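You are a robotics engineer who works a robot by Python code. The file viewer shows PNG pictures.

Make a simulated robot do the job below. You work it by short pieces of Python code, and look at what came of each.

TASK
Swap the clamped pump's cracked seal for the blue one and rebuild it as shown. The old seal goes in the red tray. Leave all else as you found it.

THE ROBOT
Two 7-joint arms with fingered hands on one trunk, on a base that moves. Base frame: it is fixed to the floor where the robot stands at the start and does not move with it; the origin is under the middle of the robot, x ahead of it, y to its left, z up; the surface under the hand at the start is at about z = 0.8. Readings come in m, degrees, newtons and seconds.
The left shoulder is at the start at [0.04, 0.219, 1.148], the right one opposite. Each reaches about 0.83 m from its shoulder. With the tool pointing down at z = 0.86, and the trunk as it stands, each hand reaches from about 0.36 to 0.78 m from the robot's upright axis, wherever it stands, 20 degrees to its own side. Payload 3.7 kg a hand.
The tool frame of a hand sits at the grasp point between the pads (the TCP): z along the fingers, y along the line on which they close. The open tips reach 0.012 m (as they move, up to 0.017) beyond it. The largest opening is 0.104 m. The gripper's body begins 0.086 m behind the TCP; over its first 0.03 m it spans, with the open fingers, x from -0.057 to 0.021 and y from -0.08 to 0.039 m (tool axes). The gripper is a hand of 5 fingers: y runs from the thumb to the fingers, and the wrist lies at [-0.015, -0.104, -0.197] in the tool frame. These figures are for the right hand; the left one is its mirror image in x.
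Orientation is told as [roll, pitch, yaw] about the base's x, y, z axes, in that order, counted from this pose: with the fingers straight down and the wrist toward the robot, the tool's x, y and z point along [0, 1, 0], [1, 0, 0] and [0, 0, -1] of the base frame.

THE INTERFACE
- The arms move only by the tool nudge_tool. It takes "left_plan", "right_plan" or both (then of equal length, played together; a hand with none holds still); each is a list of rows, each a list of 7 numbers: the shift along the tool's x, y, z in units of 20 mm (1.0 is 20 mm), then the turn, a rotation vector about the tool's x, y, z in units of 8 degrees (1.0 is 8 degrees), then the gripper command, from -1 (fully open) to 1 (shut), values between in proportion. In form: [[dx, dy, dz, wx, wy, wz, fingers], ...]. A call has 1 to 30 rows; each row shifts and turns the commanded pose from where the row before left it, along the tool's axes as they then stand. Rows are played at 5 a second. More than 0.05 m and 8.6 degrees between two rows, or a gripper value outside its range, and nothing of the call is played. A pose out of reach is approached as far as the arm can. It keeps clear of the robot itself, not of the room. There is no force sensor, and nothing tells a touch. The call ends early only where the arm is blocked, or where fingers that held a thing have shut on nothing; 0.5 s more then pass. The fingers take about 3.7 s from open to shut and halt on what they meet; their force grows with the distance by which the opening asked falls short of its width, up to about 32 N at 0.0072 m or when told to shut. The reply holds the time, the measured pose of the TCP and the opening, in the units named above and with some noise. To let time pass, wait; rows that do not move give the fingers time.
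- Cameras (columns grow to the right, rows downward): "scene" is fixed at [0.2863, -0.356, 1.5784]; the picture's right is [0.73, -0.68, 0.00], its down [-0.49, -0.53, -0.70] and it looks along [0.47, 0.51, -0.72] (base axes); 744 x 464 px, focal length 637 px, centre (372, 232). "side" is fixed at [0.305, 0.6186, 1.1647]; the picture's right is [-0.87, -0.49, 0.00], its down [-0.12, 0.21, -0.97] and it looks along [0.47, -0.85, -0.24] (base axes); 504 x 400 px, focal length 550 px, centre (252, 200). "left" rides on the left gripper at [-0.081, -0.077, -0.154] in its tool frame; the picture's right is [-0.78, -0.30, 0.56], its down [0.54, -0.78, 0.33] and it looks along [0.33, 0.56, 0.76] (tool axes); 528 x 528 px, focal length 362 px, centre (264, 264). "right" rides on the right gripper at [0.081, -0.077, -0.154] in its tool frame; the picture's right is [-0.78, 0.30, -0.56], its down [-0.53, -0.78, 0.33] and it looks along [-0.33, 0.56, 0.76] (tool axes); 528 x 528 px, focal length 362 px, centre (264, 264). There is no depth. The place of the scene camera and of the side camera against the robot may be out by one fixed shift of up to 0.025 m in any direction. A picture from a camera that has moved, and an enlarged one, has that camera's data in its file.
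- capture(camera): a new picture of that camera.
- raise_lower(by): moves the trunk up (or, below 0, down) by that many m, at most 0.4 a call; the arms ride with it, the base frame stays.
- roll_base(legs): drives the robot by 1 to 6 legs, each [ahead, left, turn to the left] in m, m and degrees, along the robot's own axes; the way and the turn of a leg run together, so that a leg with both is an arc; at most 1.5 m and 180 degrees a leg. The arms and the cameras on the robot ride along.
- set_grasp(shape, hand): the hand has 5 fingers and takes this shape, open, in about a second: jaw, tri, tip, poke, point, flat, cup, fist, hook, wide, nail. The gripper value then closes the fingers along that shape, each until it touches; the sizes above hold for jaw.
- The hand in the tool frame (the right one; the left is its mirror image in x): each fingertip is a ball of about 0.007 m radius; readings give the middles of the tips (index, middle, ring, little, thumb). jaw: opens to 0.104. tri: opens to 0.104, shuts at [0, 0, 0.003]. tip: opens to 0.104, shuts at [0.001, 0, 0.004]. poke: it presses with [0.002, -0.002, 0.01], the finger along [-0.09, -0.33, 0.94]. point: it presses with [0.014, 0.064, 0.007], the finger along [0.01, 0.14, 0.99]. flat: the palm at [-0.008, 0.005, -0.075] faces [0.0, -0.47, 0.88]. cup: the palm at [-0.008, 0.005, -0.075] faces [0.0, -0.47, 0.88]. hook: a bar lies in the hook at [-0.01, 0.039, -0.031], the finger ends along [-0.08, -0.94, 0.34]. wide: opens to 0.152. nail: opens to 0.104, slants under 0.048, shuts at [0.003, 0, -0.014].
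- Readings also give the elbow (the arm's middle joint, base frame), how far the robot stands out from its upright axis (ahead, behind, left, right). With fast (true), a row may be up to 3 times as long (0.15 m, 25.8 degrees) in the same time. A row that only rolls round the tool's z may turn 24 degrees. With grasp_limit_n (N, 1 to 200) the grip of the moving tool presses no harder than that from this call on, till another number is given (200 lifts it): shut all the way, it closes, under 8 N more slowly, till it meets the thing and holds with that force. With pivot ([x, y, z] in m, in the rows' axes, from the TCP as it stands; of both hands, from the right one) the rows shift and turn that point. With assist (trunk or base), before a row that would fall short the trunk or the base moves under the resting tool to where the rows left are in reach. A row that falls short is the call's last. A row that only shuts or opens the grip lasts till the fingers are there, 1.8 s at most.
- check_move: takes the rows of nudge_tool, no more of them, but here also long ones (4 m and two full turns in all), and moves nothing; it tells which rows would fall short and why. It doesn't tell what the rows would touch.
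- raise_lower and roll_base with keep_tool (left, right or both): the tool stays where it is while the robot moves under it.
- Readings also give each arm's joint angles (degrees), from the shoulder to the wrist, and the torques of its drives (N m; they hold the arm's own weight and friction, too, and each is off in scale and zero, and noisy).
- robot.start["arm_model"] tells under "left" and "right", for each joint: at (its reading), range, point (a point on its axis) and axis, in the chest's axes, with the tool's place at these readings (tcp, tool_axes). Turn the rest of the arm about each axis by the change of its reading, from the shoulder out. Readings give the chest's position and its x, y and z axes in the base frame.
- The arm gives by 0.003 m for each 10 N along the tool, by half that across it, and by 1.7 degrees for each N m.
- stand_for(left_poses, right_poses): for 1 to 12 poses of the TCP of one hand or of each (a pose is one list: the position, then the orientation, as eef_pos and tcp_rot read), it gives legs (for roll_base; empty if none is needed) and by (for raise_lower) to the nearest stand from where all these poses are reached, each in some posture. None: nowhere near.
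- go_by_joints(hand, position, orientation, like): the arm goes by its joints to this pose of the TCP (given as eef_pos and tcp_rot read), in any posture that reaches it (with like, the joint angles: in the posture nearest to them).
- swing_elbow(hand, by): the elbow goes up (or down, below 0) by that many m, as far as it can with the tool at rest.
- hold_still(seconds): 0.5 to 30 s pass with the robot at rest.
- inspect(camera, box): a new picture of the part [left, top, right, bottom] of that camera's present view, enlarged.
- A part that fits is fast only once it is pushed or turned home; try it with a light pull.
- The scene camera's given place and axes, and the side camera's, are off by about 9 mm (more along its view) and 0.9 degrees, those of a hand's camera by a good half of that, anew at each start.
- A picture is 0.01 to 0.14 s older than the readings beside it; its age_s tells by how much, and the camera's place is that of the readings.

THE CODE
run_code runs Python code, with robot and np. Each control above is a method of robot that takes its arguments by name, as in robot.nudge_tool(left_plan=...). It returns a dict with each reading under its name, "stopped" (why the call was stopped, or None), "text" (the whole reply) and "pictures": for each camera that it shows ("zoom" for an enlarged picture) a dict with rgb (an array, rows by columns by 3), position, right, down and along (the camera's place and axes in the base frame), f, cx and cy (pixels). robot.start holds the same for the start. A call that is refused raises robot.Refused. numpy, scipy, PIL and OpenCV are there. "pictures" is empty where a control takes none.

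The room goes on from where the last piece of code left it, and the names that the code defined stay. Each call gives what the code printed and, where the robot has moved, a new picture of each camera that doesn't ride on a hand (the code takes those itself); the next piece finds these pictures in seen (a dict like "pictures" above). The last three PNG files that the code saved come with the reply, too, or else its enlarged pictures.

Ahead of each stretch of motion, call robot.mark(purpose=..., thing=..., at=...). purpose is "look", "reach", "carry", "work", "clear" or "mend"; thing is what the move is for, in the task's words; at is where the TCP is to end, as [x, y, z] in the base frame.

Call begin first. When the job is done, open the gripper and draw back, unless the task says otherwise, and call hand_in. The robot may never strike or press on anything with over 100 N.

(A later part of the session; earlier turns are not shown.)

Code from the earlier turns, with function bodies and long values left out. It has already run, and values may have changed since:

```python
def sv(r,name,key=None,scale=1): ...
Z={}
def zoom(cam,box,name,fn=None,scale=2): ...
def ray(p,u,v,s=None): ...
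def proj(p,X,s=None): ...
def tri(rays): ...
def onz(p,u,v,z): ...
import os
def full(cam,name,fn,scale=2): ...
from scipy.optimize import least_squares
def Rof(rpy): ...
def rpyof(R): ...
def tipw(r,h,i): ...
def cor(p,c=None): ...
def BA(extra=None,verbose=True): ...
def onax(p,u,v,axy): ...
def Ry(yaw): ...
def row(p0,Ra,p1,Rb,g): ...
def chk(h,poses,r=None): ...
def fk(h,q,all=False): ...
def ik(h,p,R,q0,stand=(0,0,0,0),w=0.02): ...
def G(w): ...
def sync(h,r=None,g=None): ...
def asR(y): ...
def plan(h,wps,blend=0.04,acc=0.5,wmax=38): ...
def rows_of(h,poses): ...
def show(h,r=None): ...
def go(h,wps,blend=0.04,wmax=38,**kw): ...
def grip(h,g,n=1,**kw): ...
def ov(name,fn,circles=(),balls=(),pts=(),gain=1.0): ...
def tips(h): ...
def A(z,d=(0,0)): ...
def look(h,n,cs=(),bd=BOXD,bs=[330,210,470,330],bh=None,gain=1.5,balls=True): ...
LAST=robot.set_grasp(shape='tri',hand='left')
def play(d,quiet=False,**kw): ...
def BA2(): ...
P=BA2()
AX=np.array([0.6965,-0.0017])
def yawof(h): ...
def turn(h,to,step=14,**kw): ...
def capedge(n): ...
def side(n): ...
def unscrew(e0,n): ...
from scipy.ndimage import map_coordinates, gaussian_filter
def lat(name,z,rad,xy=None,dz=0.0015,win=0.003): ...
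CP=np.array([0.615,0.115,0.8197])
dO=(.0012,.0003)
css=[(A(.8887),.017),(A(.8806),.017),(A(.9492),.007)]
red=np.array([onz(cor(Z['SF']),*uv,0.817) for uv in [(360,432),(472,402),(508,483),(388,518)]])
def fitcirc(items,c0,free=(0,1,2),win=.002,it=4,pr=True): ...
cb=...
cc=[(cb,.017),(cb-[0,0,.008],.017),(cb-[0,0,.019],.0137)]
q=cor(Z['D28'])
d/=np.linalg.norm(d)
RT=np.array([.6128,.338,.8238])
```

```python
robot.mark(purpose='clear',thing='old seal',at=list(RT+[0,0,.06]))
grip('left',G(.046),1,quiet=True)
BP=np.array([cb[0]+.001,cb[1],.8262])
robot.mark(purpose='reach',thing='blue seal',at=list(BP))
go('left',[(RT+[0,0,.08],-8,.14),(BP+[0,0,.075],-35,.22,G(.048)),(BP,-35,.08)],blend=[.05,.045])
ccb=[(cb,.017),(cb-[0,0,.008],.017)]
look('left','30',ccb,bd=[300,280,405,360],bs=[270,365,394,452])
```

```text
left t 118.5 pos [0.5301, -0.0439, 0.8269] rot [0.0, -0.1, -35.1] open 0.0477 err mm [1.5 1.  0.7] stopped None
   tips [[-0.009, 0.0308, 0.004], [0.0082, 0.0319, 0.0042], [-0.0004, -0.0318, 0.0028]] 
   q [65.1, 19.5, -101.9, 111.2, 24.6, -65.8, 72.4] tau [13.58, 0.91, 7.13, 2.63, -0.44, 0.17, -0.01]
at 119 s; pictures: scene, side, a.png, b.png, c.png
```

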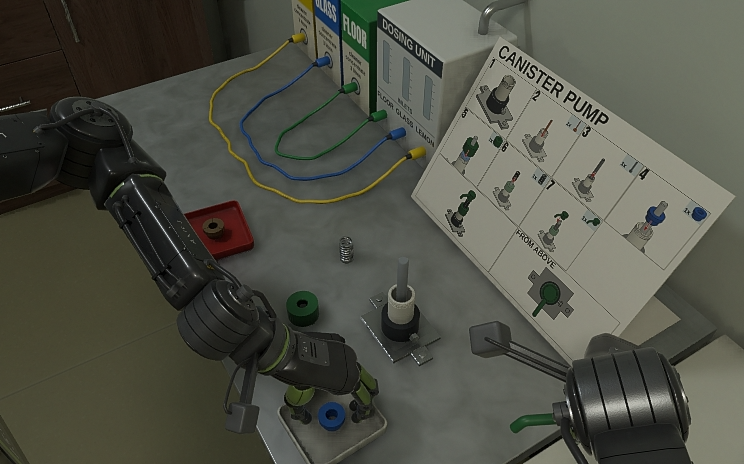

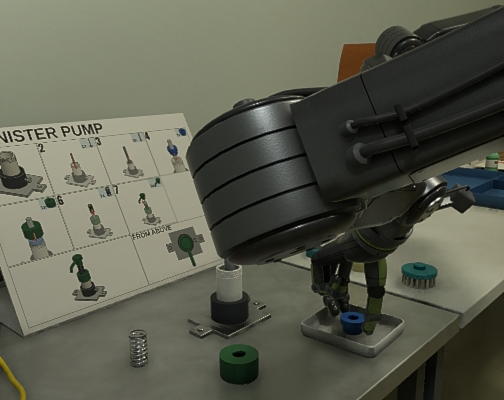

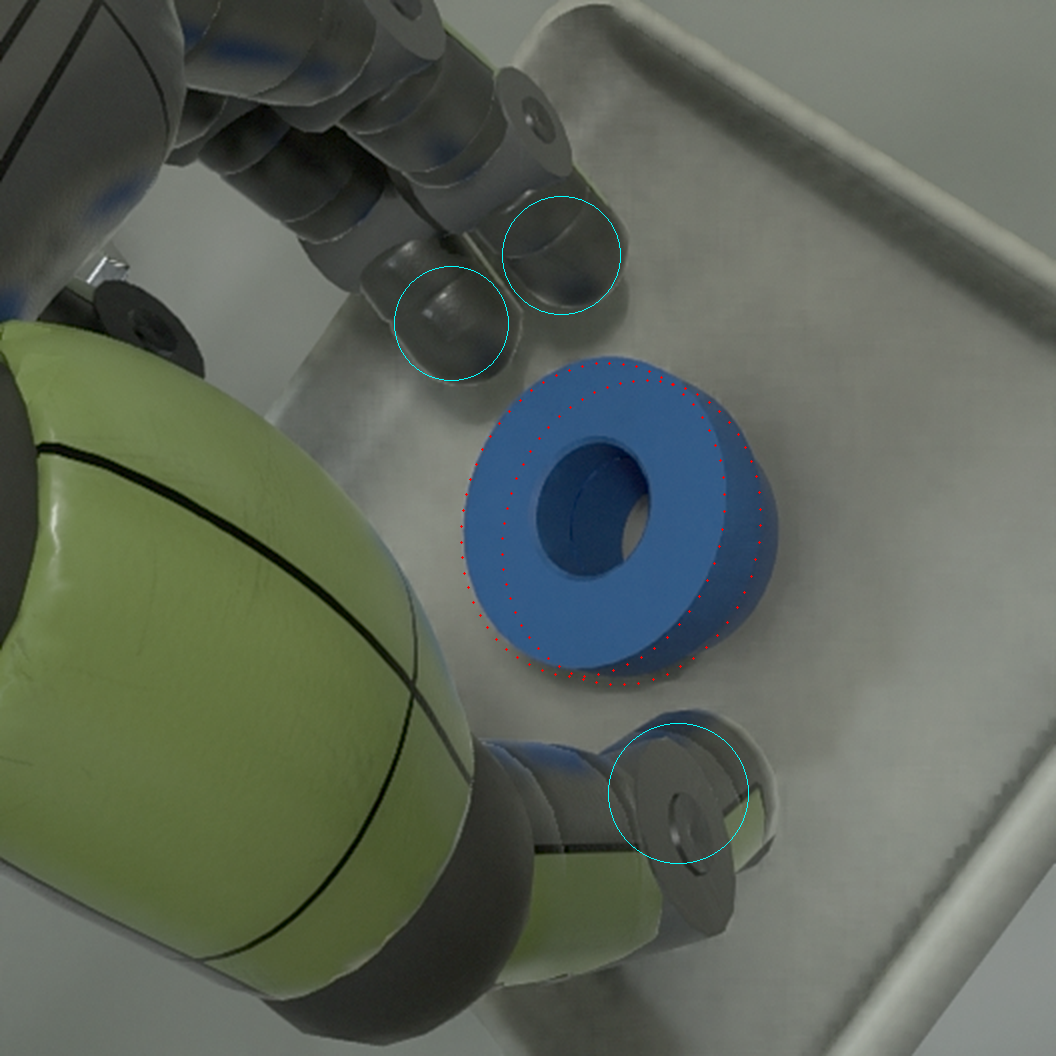

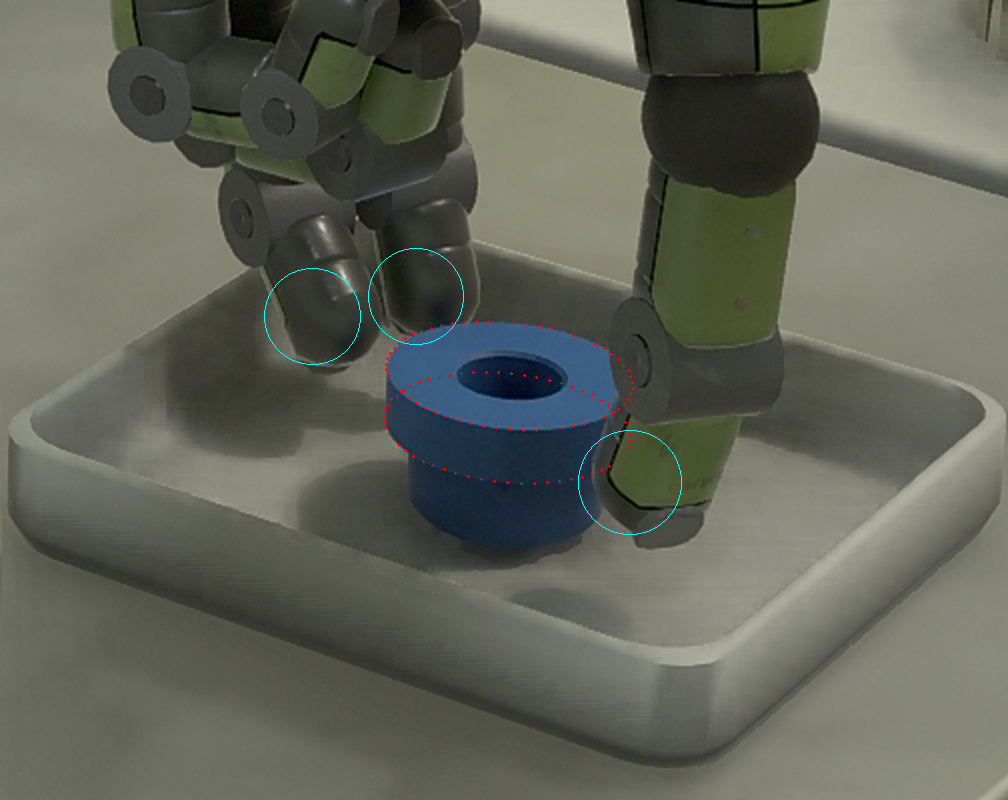

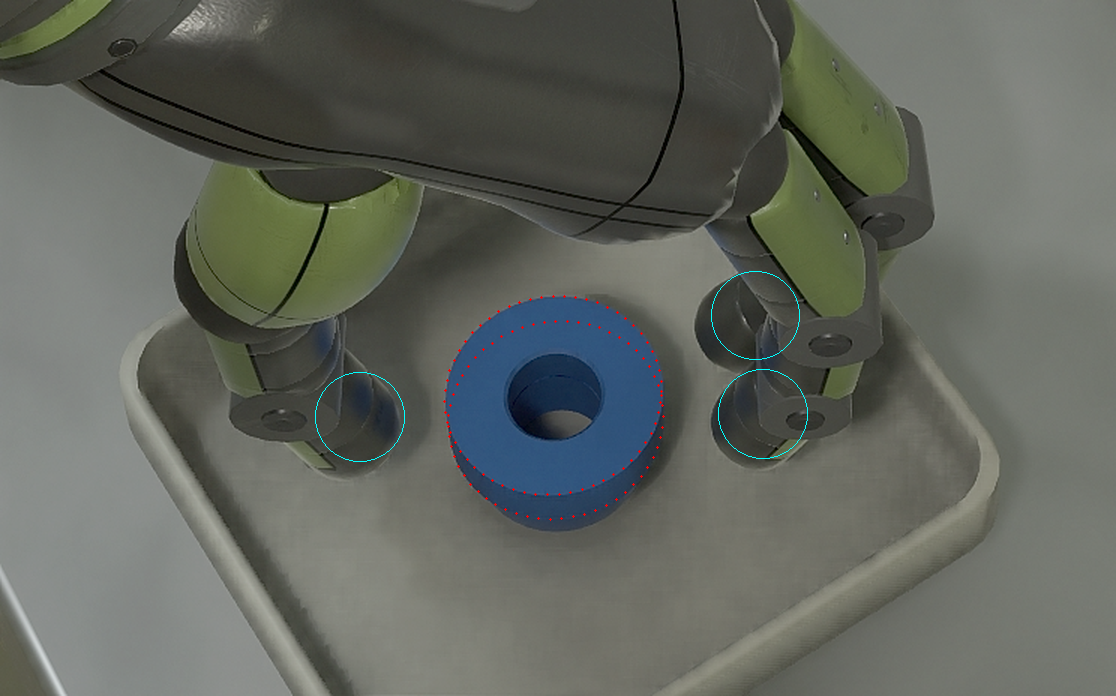

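```python
grip('left',1,2,grasp_limit_n=20)
assert .022<LAST['left_opening']<.036
robot.mark(purpose='carry',thing='blue seal',at=list(A(.889)))
dB=(.0006,-.0001)
go('left',[(BP+[0,0,.05],-35,.08),((.585,-.03,.995),-26,.17),(A(.992,dB),-20,.13),(A(.977,dB),-20,.04)],blend=[.02,.04,.008])
look('left','31',[(A(.9492),.007),(A(.9775),.017),(A(.9585),.0137)],bd=[185,180,275,252],bs=[345,215,469,292],balls=False)
```

```text
left t 120.4 pos [0.5301, -0.044, 0.8269] rot [0.0, -0.1, -35.1] open 0.0277 err mm [1.5 0.9 0.7] stopped None
   tips [[-0.0096, 0.0192, 0.0024], [0.0096, 0.0191, 0.0036], [0.0005, -0.0227, 0.0024]] 
   q [65.1, 19.4, -101.9, 111.2, 24.6, -65.8, 72.4] tau [12.94, 0.69, 7.33, 2.59, -0.52, 0.08, 0.06]
left t 123.9 pos [0.6986, -0.0012, 0.9772] rot [0.0, 0.0, -20.2] open 0.0253 err mm [1.5 0.6 0.2] stopped None
   tips [[-0.0088, 0.0189, 0.0037], [0.0096, 0.0191, 0.0036], [-0.0008, -0.0209, 0.0024]] 
   q [82.7, 20.5, -87.3, 92.7, 52.5, -68.4, 57.7] tau [16.57, 0.81, 7.93, 1.11, -0.51, 0.31, 0.09]
at 124 s; pictures: scene, side, a.png, b.png, c.png
```

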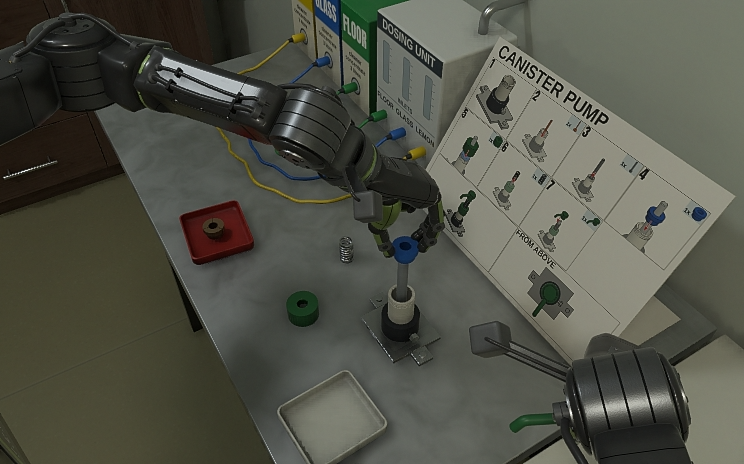

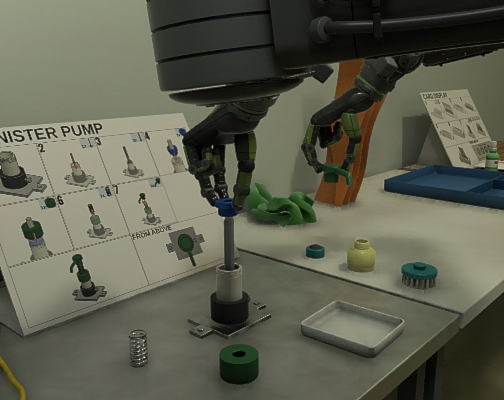

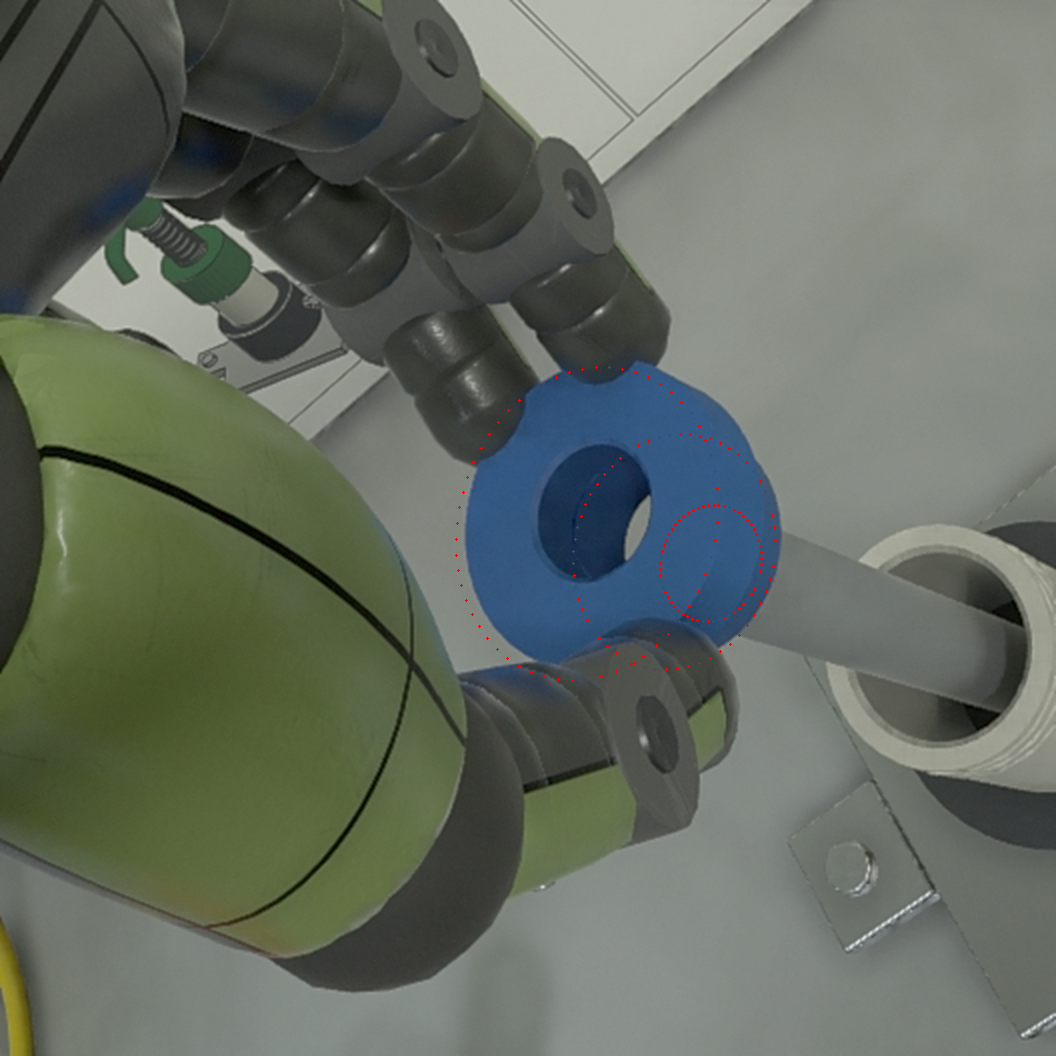

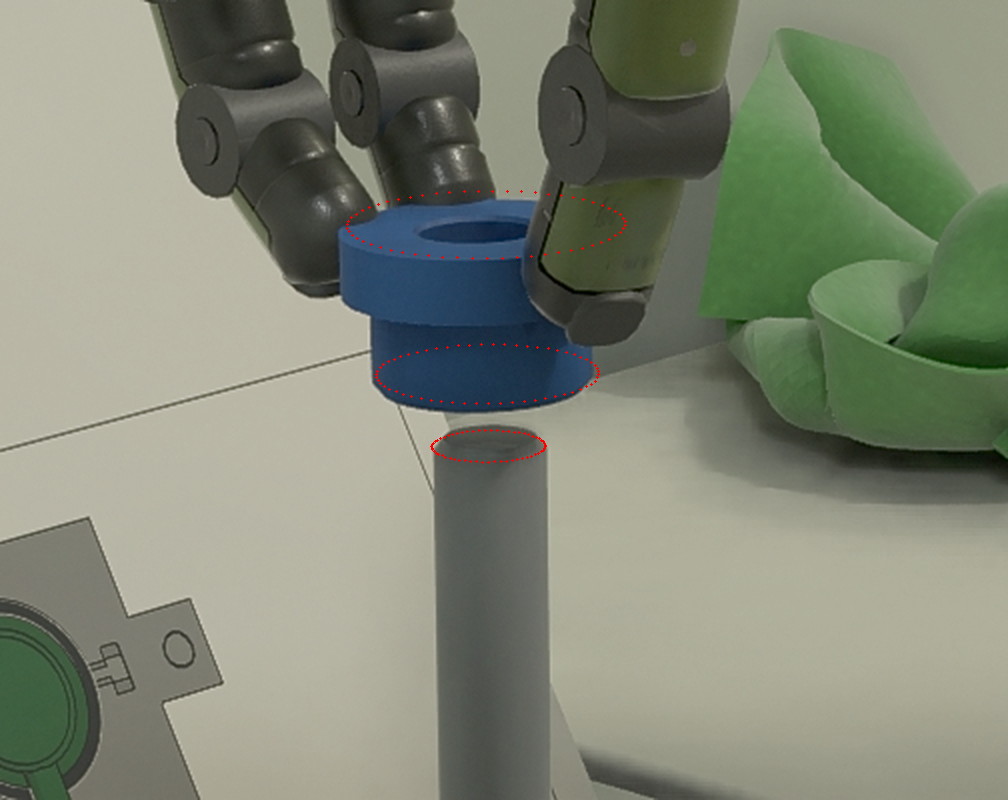

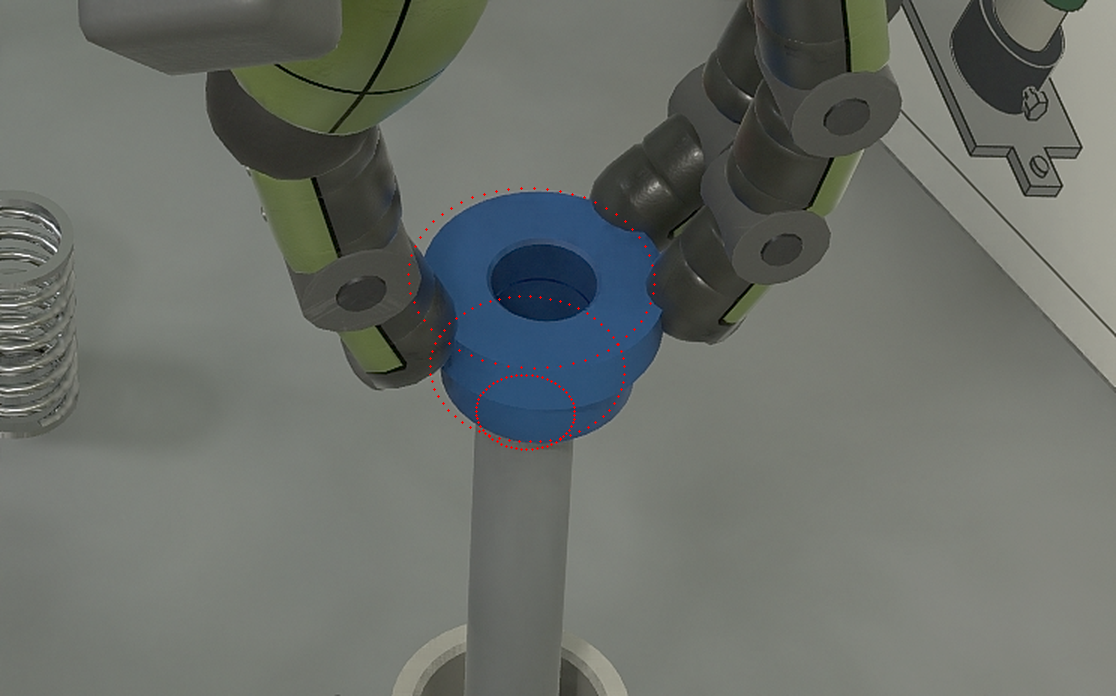

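```python
M=np.array([[-0.8492,-0.5281],[0.6749,-0.7378]])
def off(side_mm,scene_mm): return np.linalg.solve(M,[side_mm,scene_mm])/1e3
dB=np.array(dB)-off(-.8,1.55);print(dB)
go('left',[(A(.975,dB),-20,.012),(A(.962,dB),-20,.015)],blend=0)
zoom('side',[185,180,275,252],'D32','z.png');zoom('scene',[345,215,469,292],'S32','z.png',1.5);os.remove('z.png')
def sealpos(n,z,**k): return fitcirc([('D'+n,0,.017,[(95,185)]),('D'+n,-.008,.017,[(95,185)]),('S'+n,0,.017,[(-20,80),(140,240)]),('S'+n,0,.0076,[(90,270)])],A(z),**k)
c=sealpos('32',.9615,win=.003)
if abs(c[2]-.9615)<.002:
    go('left',[(A(.906,dB),-20,.05)])
look('left','33',[(A(.9055),.017),(A(.8865),.0137),(A(.8806),.018)],bd=[185,225,275,297],bs=[345,245,469,322],balls=False)
c=sealpos('33',.9055,win=.003);print(c[:2]-AX)
```

```text
[-0.0008  0.0007]
left t 126.3 pos [0.6952, -0.0015, 0.962] rot [0.0, -0.1, -20.2] open 0.0243 err mm [-0.5 -0.5  0. ] stopped None
   tips [[-0.0078, 0.0185, 0.0041], [0.0081, 0.0186, 0.0041], [-0.0007, -0.0221, 0.003]] 
   q [81.0, 20.8, -87.9, 93.2, 50.5, -67.5, 58.5] tau [16.51, 1.59, 7.96, 0.81, -0.51, 0.17, 0.11]
centre [ 0.6939 -0.0017  0.9612] n 112 med res mm 0.134
left t 128.1 pos [0.6937, 0.0004, 0.9062] rot [0.0, -0.1, -20.2] open 0.025 err mm [-2.   1.4  0.2] stopped None
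   tips [[-0.0078, 0.0185, 0.0041], [0.0081, 0.0186, 0.0041], [0.0004, -0.022, 0.003]] 
   q [76.1, 20.3, -91.1, 90.8, 44.8, -62.7, 60.5] tau [16.45, 1.01, 7.48, 1.58, -0.52, 0.24, 0.09]
centre [0.6931 0.0005 0.9058] n 105 med res mm 0.169
[-0.0034  0.0022]
at 128 s; pictures: scene, side, a.png, b.png, c.png
```

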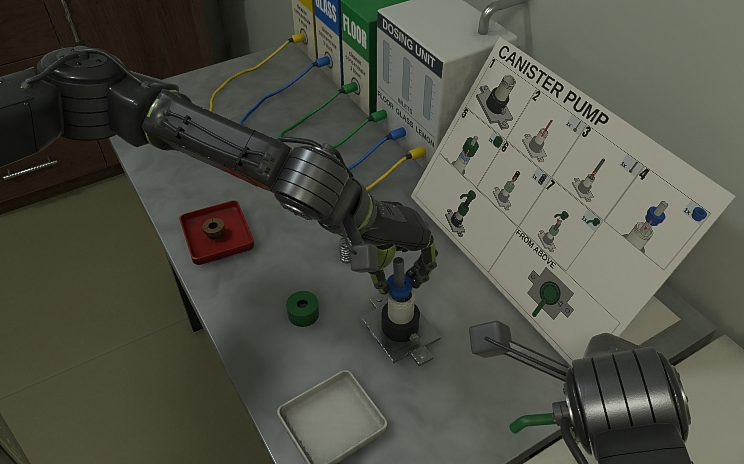

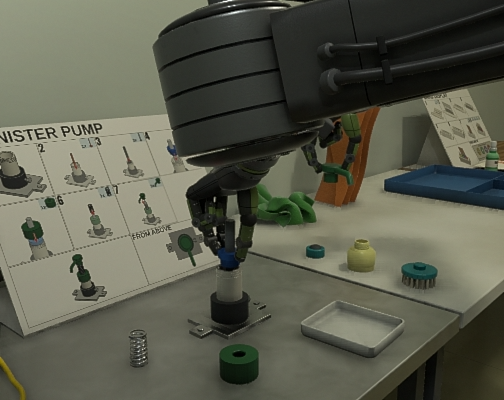

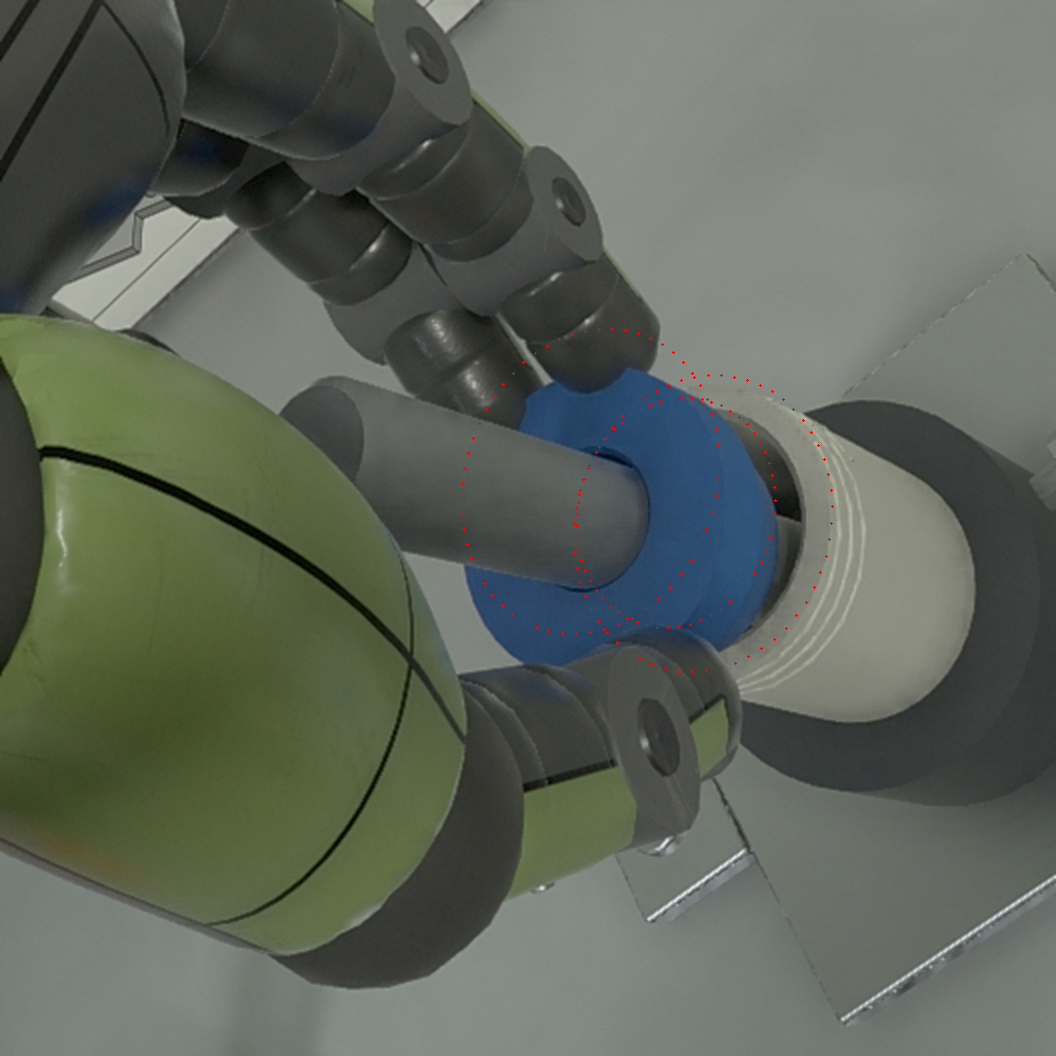

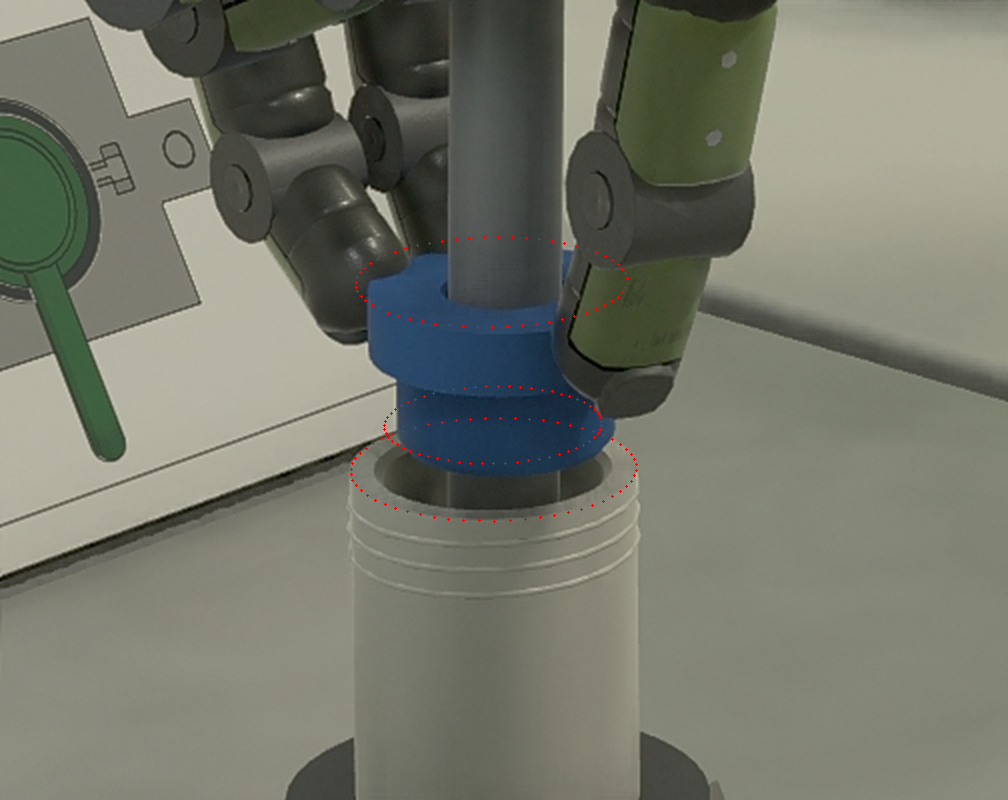

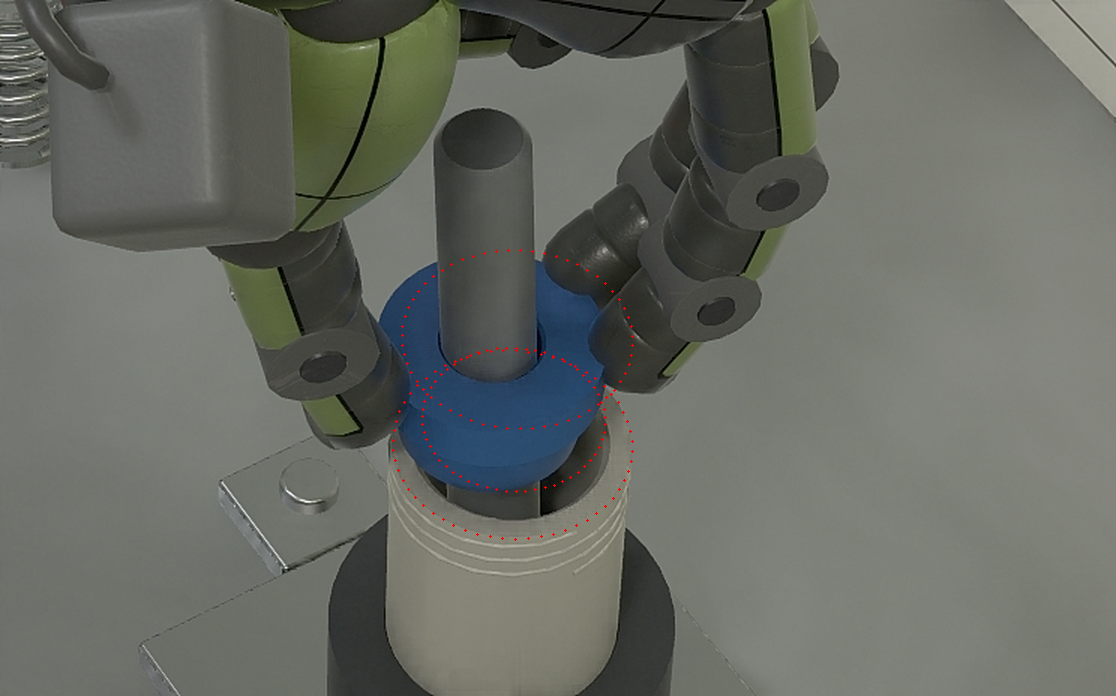

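```python
AT=fitcirc([('D28',0,.018,[(-90,-35),(35,90)]),('S28',0,.018,[(-90,-35),(35,90)])],A(.8806));print(AT[:2]-AX)
dB=dB+np.array([.0028,-.0018])
go('left',[(A(.904,dB),-20,.01)])
look('left','34',[(A(.9035),.017),(A(.8845),.0137),(A(.8806),.018),(A(.9492),.007)],bd=[185,225,275,297],bs=[345,245,469,322],balls=False)
c=sealpos('34',.9035,win=.002);print(c[:2]-AT[:2])
```

```text
centre [ 0.6963 -0.0012  0.881 ] n 43 med res mm 0.077
[-0.0002  0.0005]
left t 129.0 pos [0.6975, -0.0015, 0.9035] rot [0.0, -0.1, -20.2] open 0.025 err mm [-1.   1.3 -0.5] stopped None
   tips [[-0.0078, 0.0185, 0.0041], [0.0081, 0.0186, 0.0041], [0.0004, -0.022, 0.003]] 
   q [75.8, 19.7, -91.1, 89.5, 44.9, -62.2, 60.0] tau [16.31, 0.27, 7.74, 1.33, -0.38, 0.33, 0.06]
centre [ 0.6964 -0.0014  0.9031] n 105 med res mm 0.154
[ 0.0001 -0.0002]
at 129 s; pictures: scene, side, a.png, b.png, c.png
```

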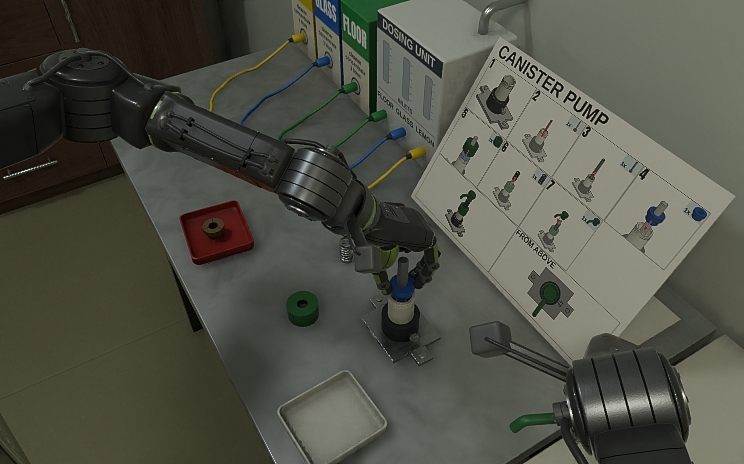

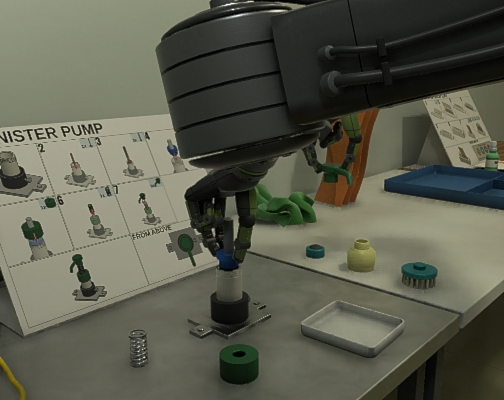

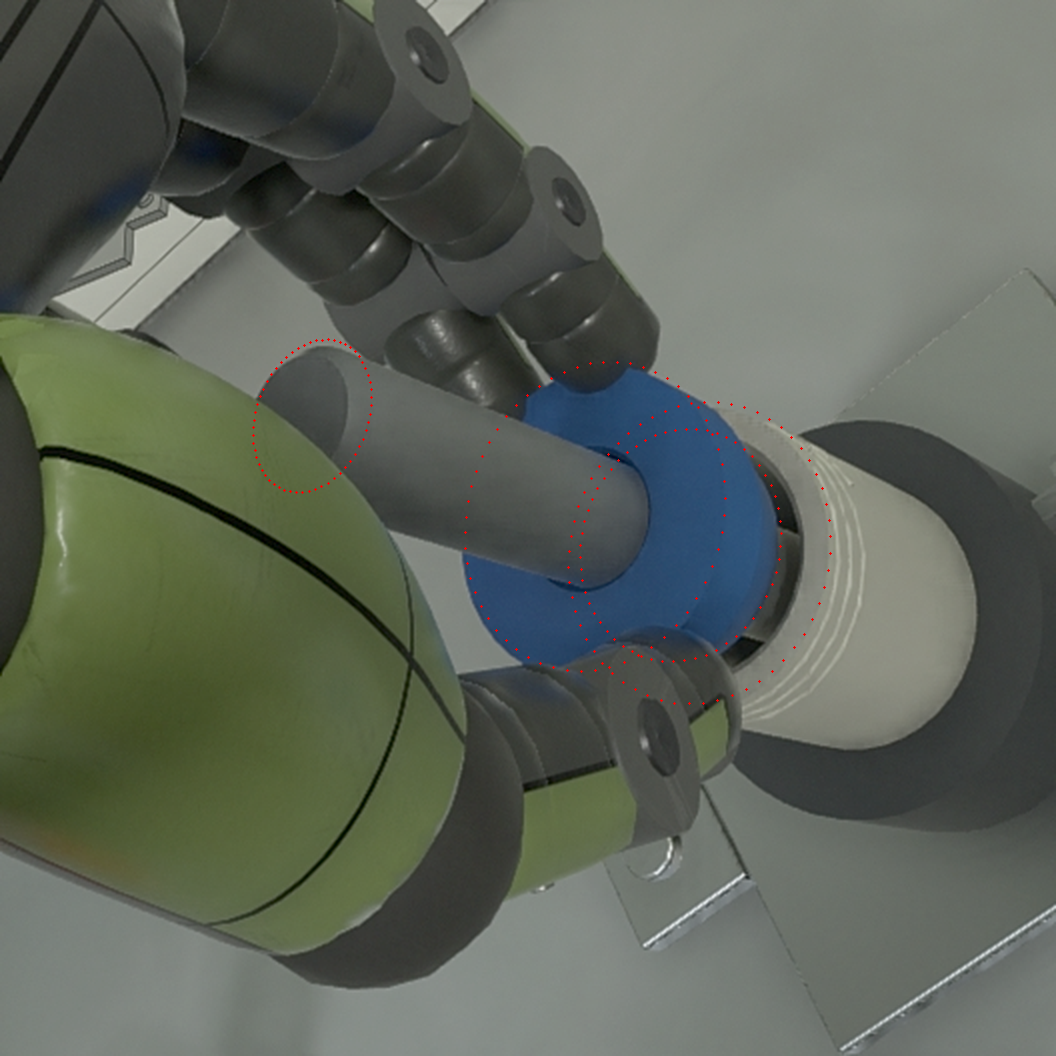

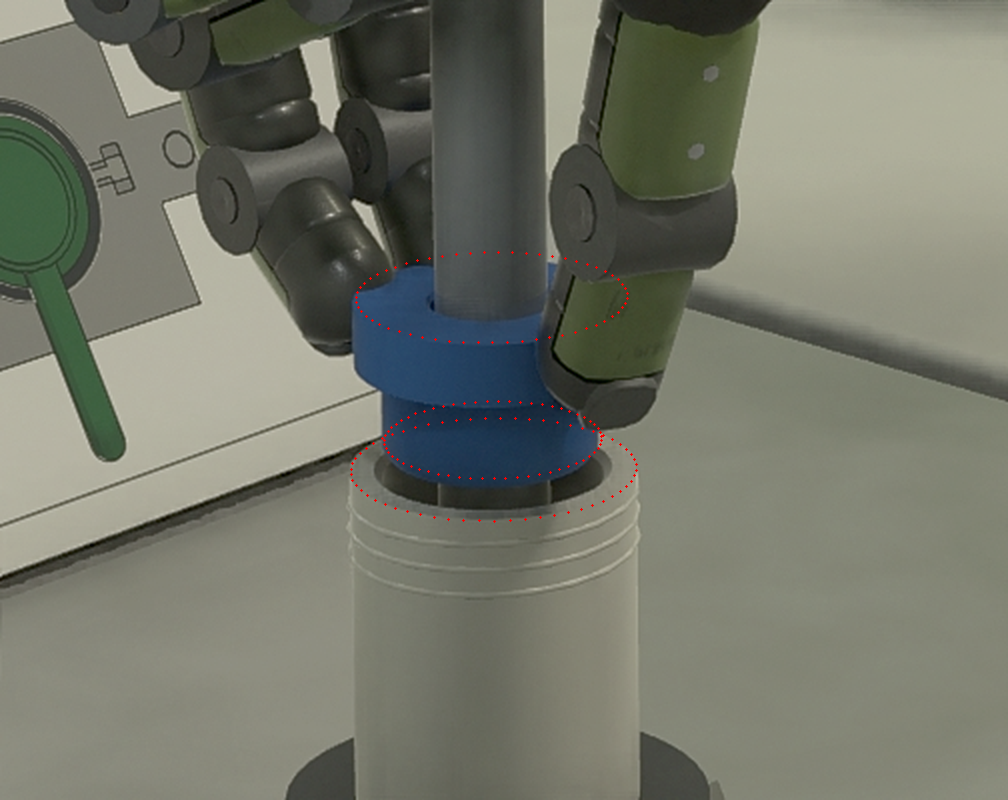

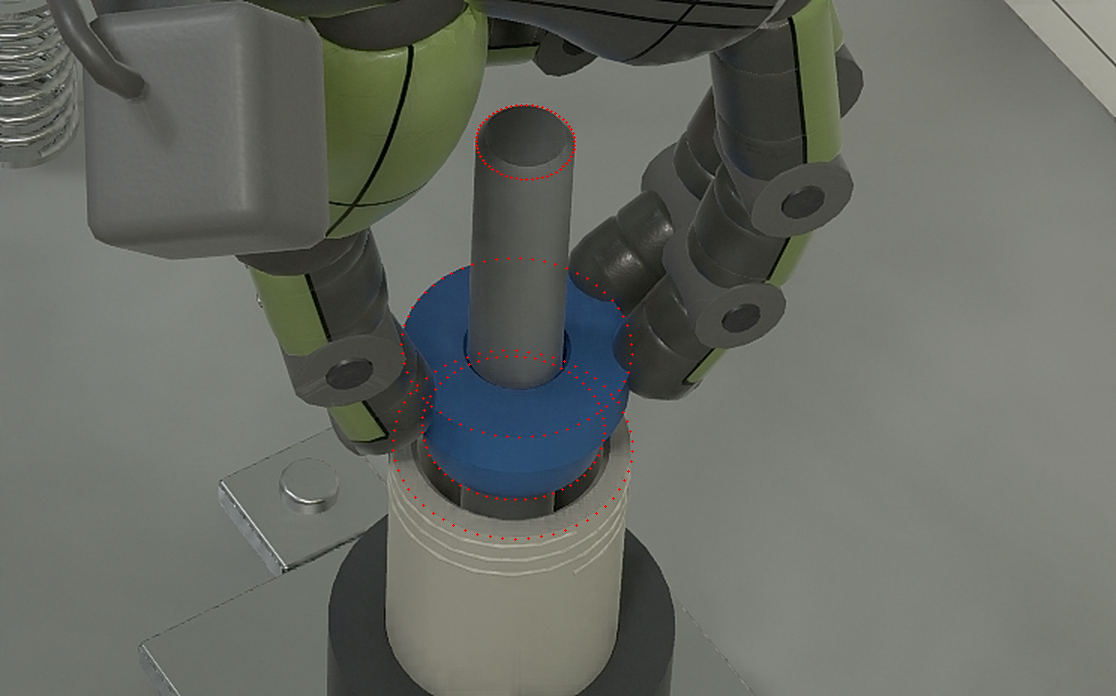

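```python
robot.mark(purpose='work',thing='blue seal',at=list(A(.889,dB)))
go('left',[(A(.885,dB),-20,.012)])
BSD=[185,225,275,297];BSS=[345,245,469,322]
look('left','35',css,bd=BSD,bs=BSS,balls=False)
c=sealpos('35',.889,win=.002);print(c[:2]-AT[:2])
print('old',sealpos('26',.889,win=.0015))
```

```text
left t 131.2 pos [0.6981, -0.0021, 0.8893] rot [0.1, -0.3, -20.2] open 0.0254 err mm [-0.4  0.7  4.3] stopped None
   tips [[-0.0085, 0.0181, 0.003], [0.0082, 0.0194, 0.0032], [0.0004, -0.022, 0.003]] 
   q [74.1, 19.2, -91.5, 88.0, 43.1, -60.7, 60.2] tau [12.68, 1.51, 5.58, 0.91, -0.13, 0.22, 0.15]
centre [ 0.6966 -0.0015  0.889 ] n 106 med res mm 0.124
[ 0.0002 -0.0003]
centre [ 0.6957 -0.0013  0.889 ] n 106 med res mm 0.135
old [ 0.6957 -0.0013  0.889 ]
at 131 s; pictures: scene, side, a.png, b.png, c.png
```

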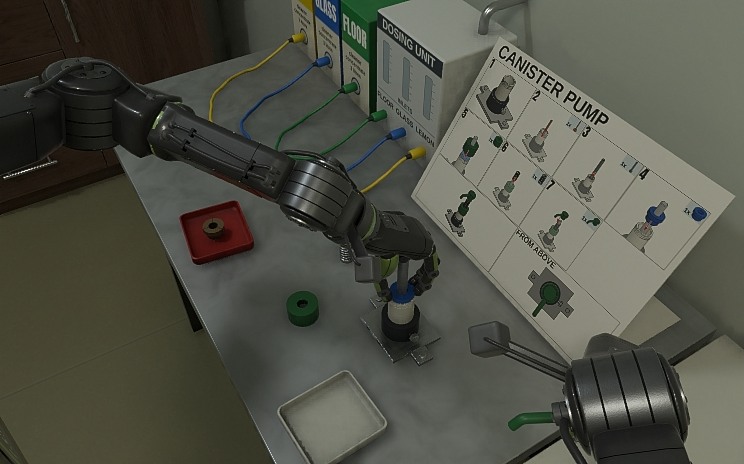

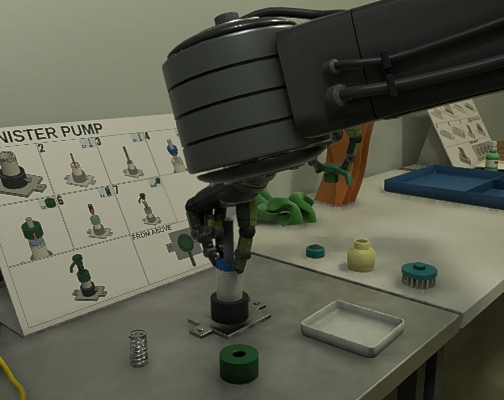

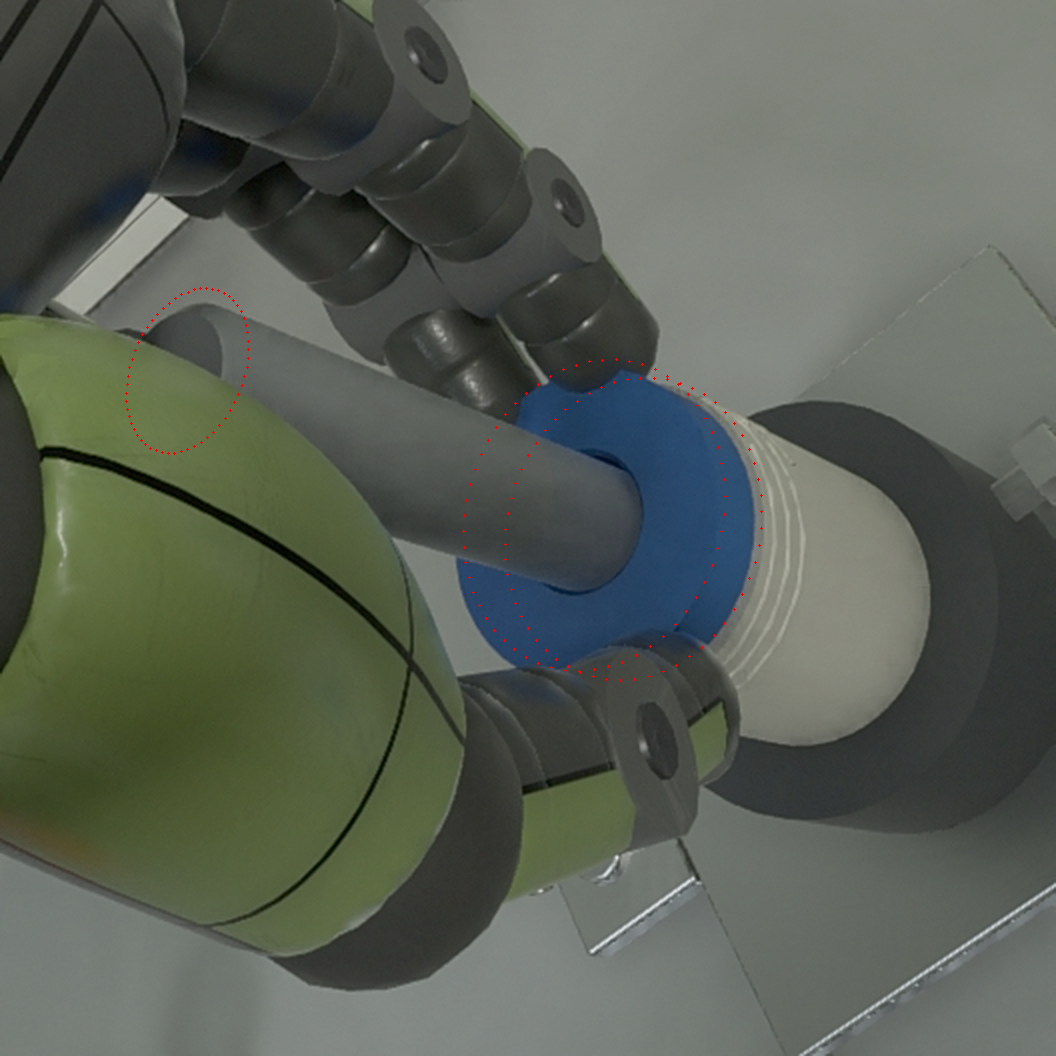

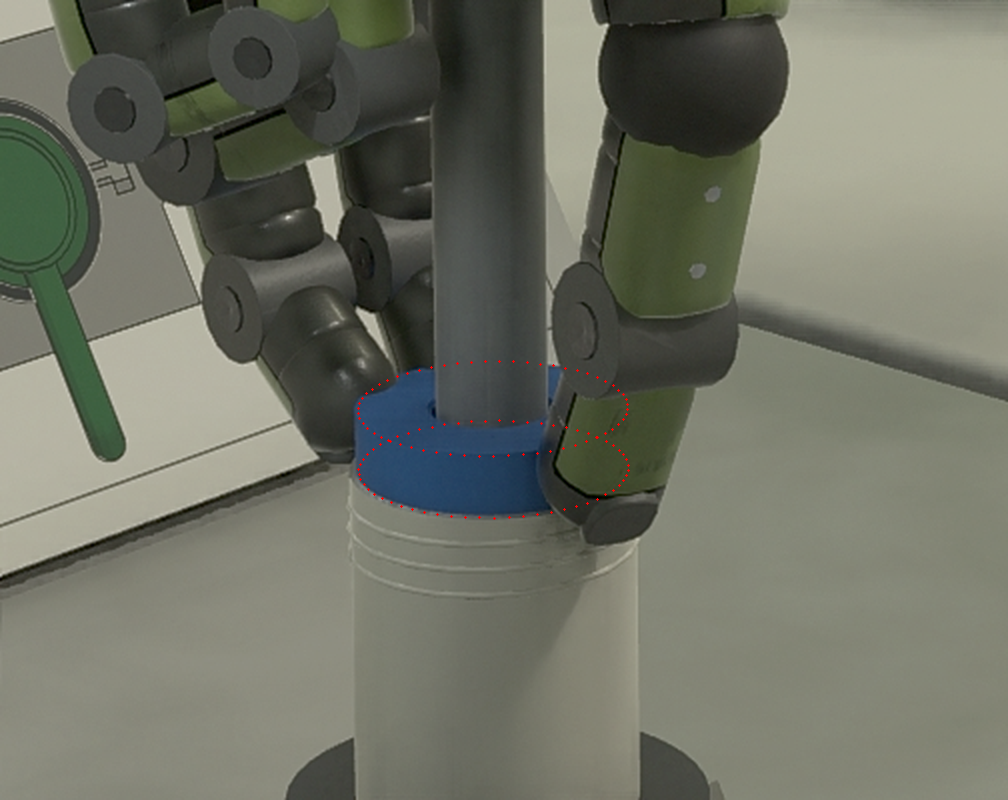

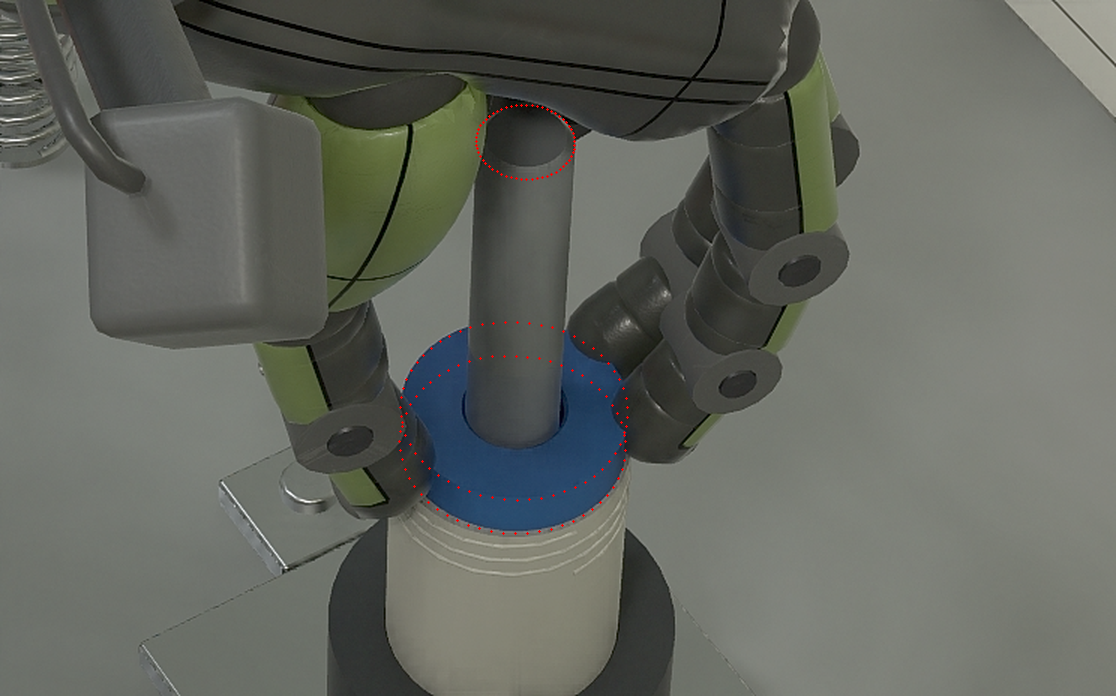

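```python
zoom('side',[195,328,285,400],'Dc');zoom('scene',[240,270,364,347],'Sc',scale=1.5)
cp=fitcirc([('Dc',0,.023,[(-90,90)]),('Sc',0,.023,[(-90,90)])],[CP[0]-.002,CP[1],.827],win=.003)
zoom('side',[95,312,185,384],'Dsp');os.remove('z.png')
robot.mark(purpose='clear',thing='blue seal',at=list(A(.975)))
play({'left':[(A(.888,dB),Ry(-20),G(.046))]*2},quiet=True)
CG=np.array([cp[0]+.0008,cp[1]-.0005,.8197])
robot.mark(purpose='reach',thing='cap',at=list(CG))
go('left',[(A(.93,dB),-20,.08),(A(.995,dB),-20,.12,G(.052)),(CG+[.012,-.018,.165],-20,.17,G(.062)),(CG+[0,0,.05],-20,.18),(CG,-20,.08)],blend=[0,.02,.04,.02])
look('left','36',[(cp,.023)],bd=[185,240,300,400],bs=[240,260,430,347])
```

```text
centre [0.6117 0.1153 0.8278] n 72 med res mm 0.134
left t 136.3 pos [0.6101, 0.1129, 0.8199] rot [0.1, -0.1, -20.2] open 0.0605 err mm [-2.4 -1.9  0.2] stopped None
   tips [[-0.0088, 0.038, 0.0038], [0.0086, 0.038, 0.0047], [0.0002, -0.0395, 0.003]] 
   q [62.8, 42.1, -94.9, 109.7, 27.7, -56.1, 66.5] tau [13.37, 2.65, 7.34, 2.06, -0.38, 0.21, 0.11]
at 136 s; pictures: scene, side, a.png, b.png, c.png
```

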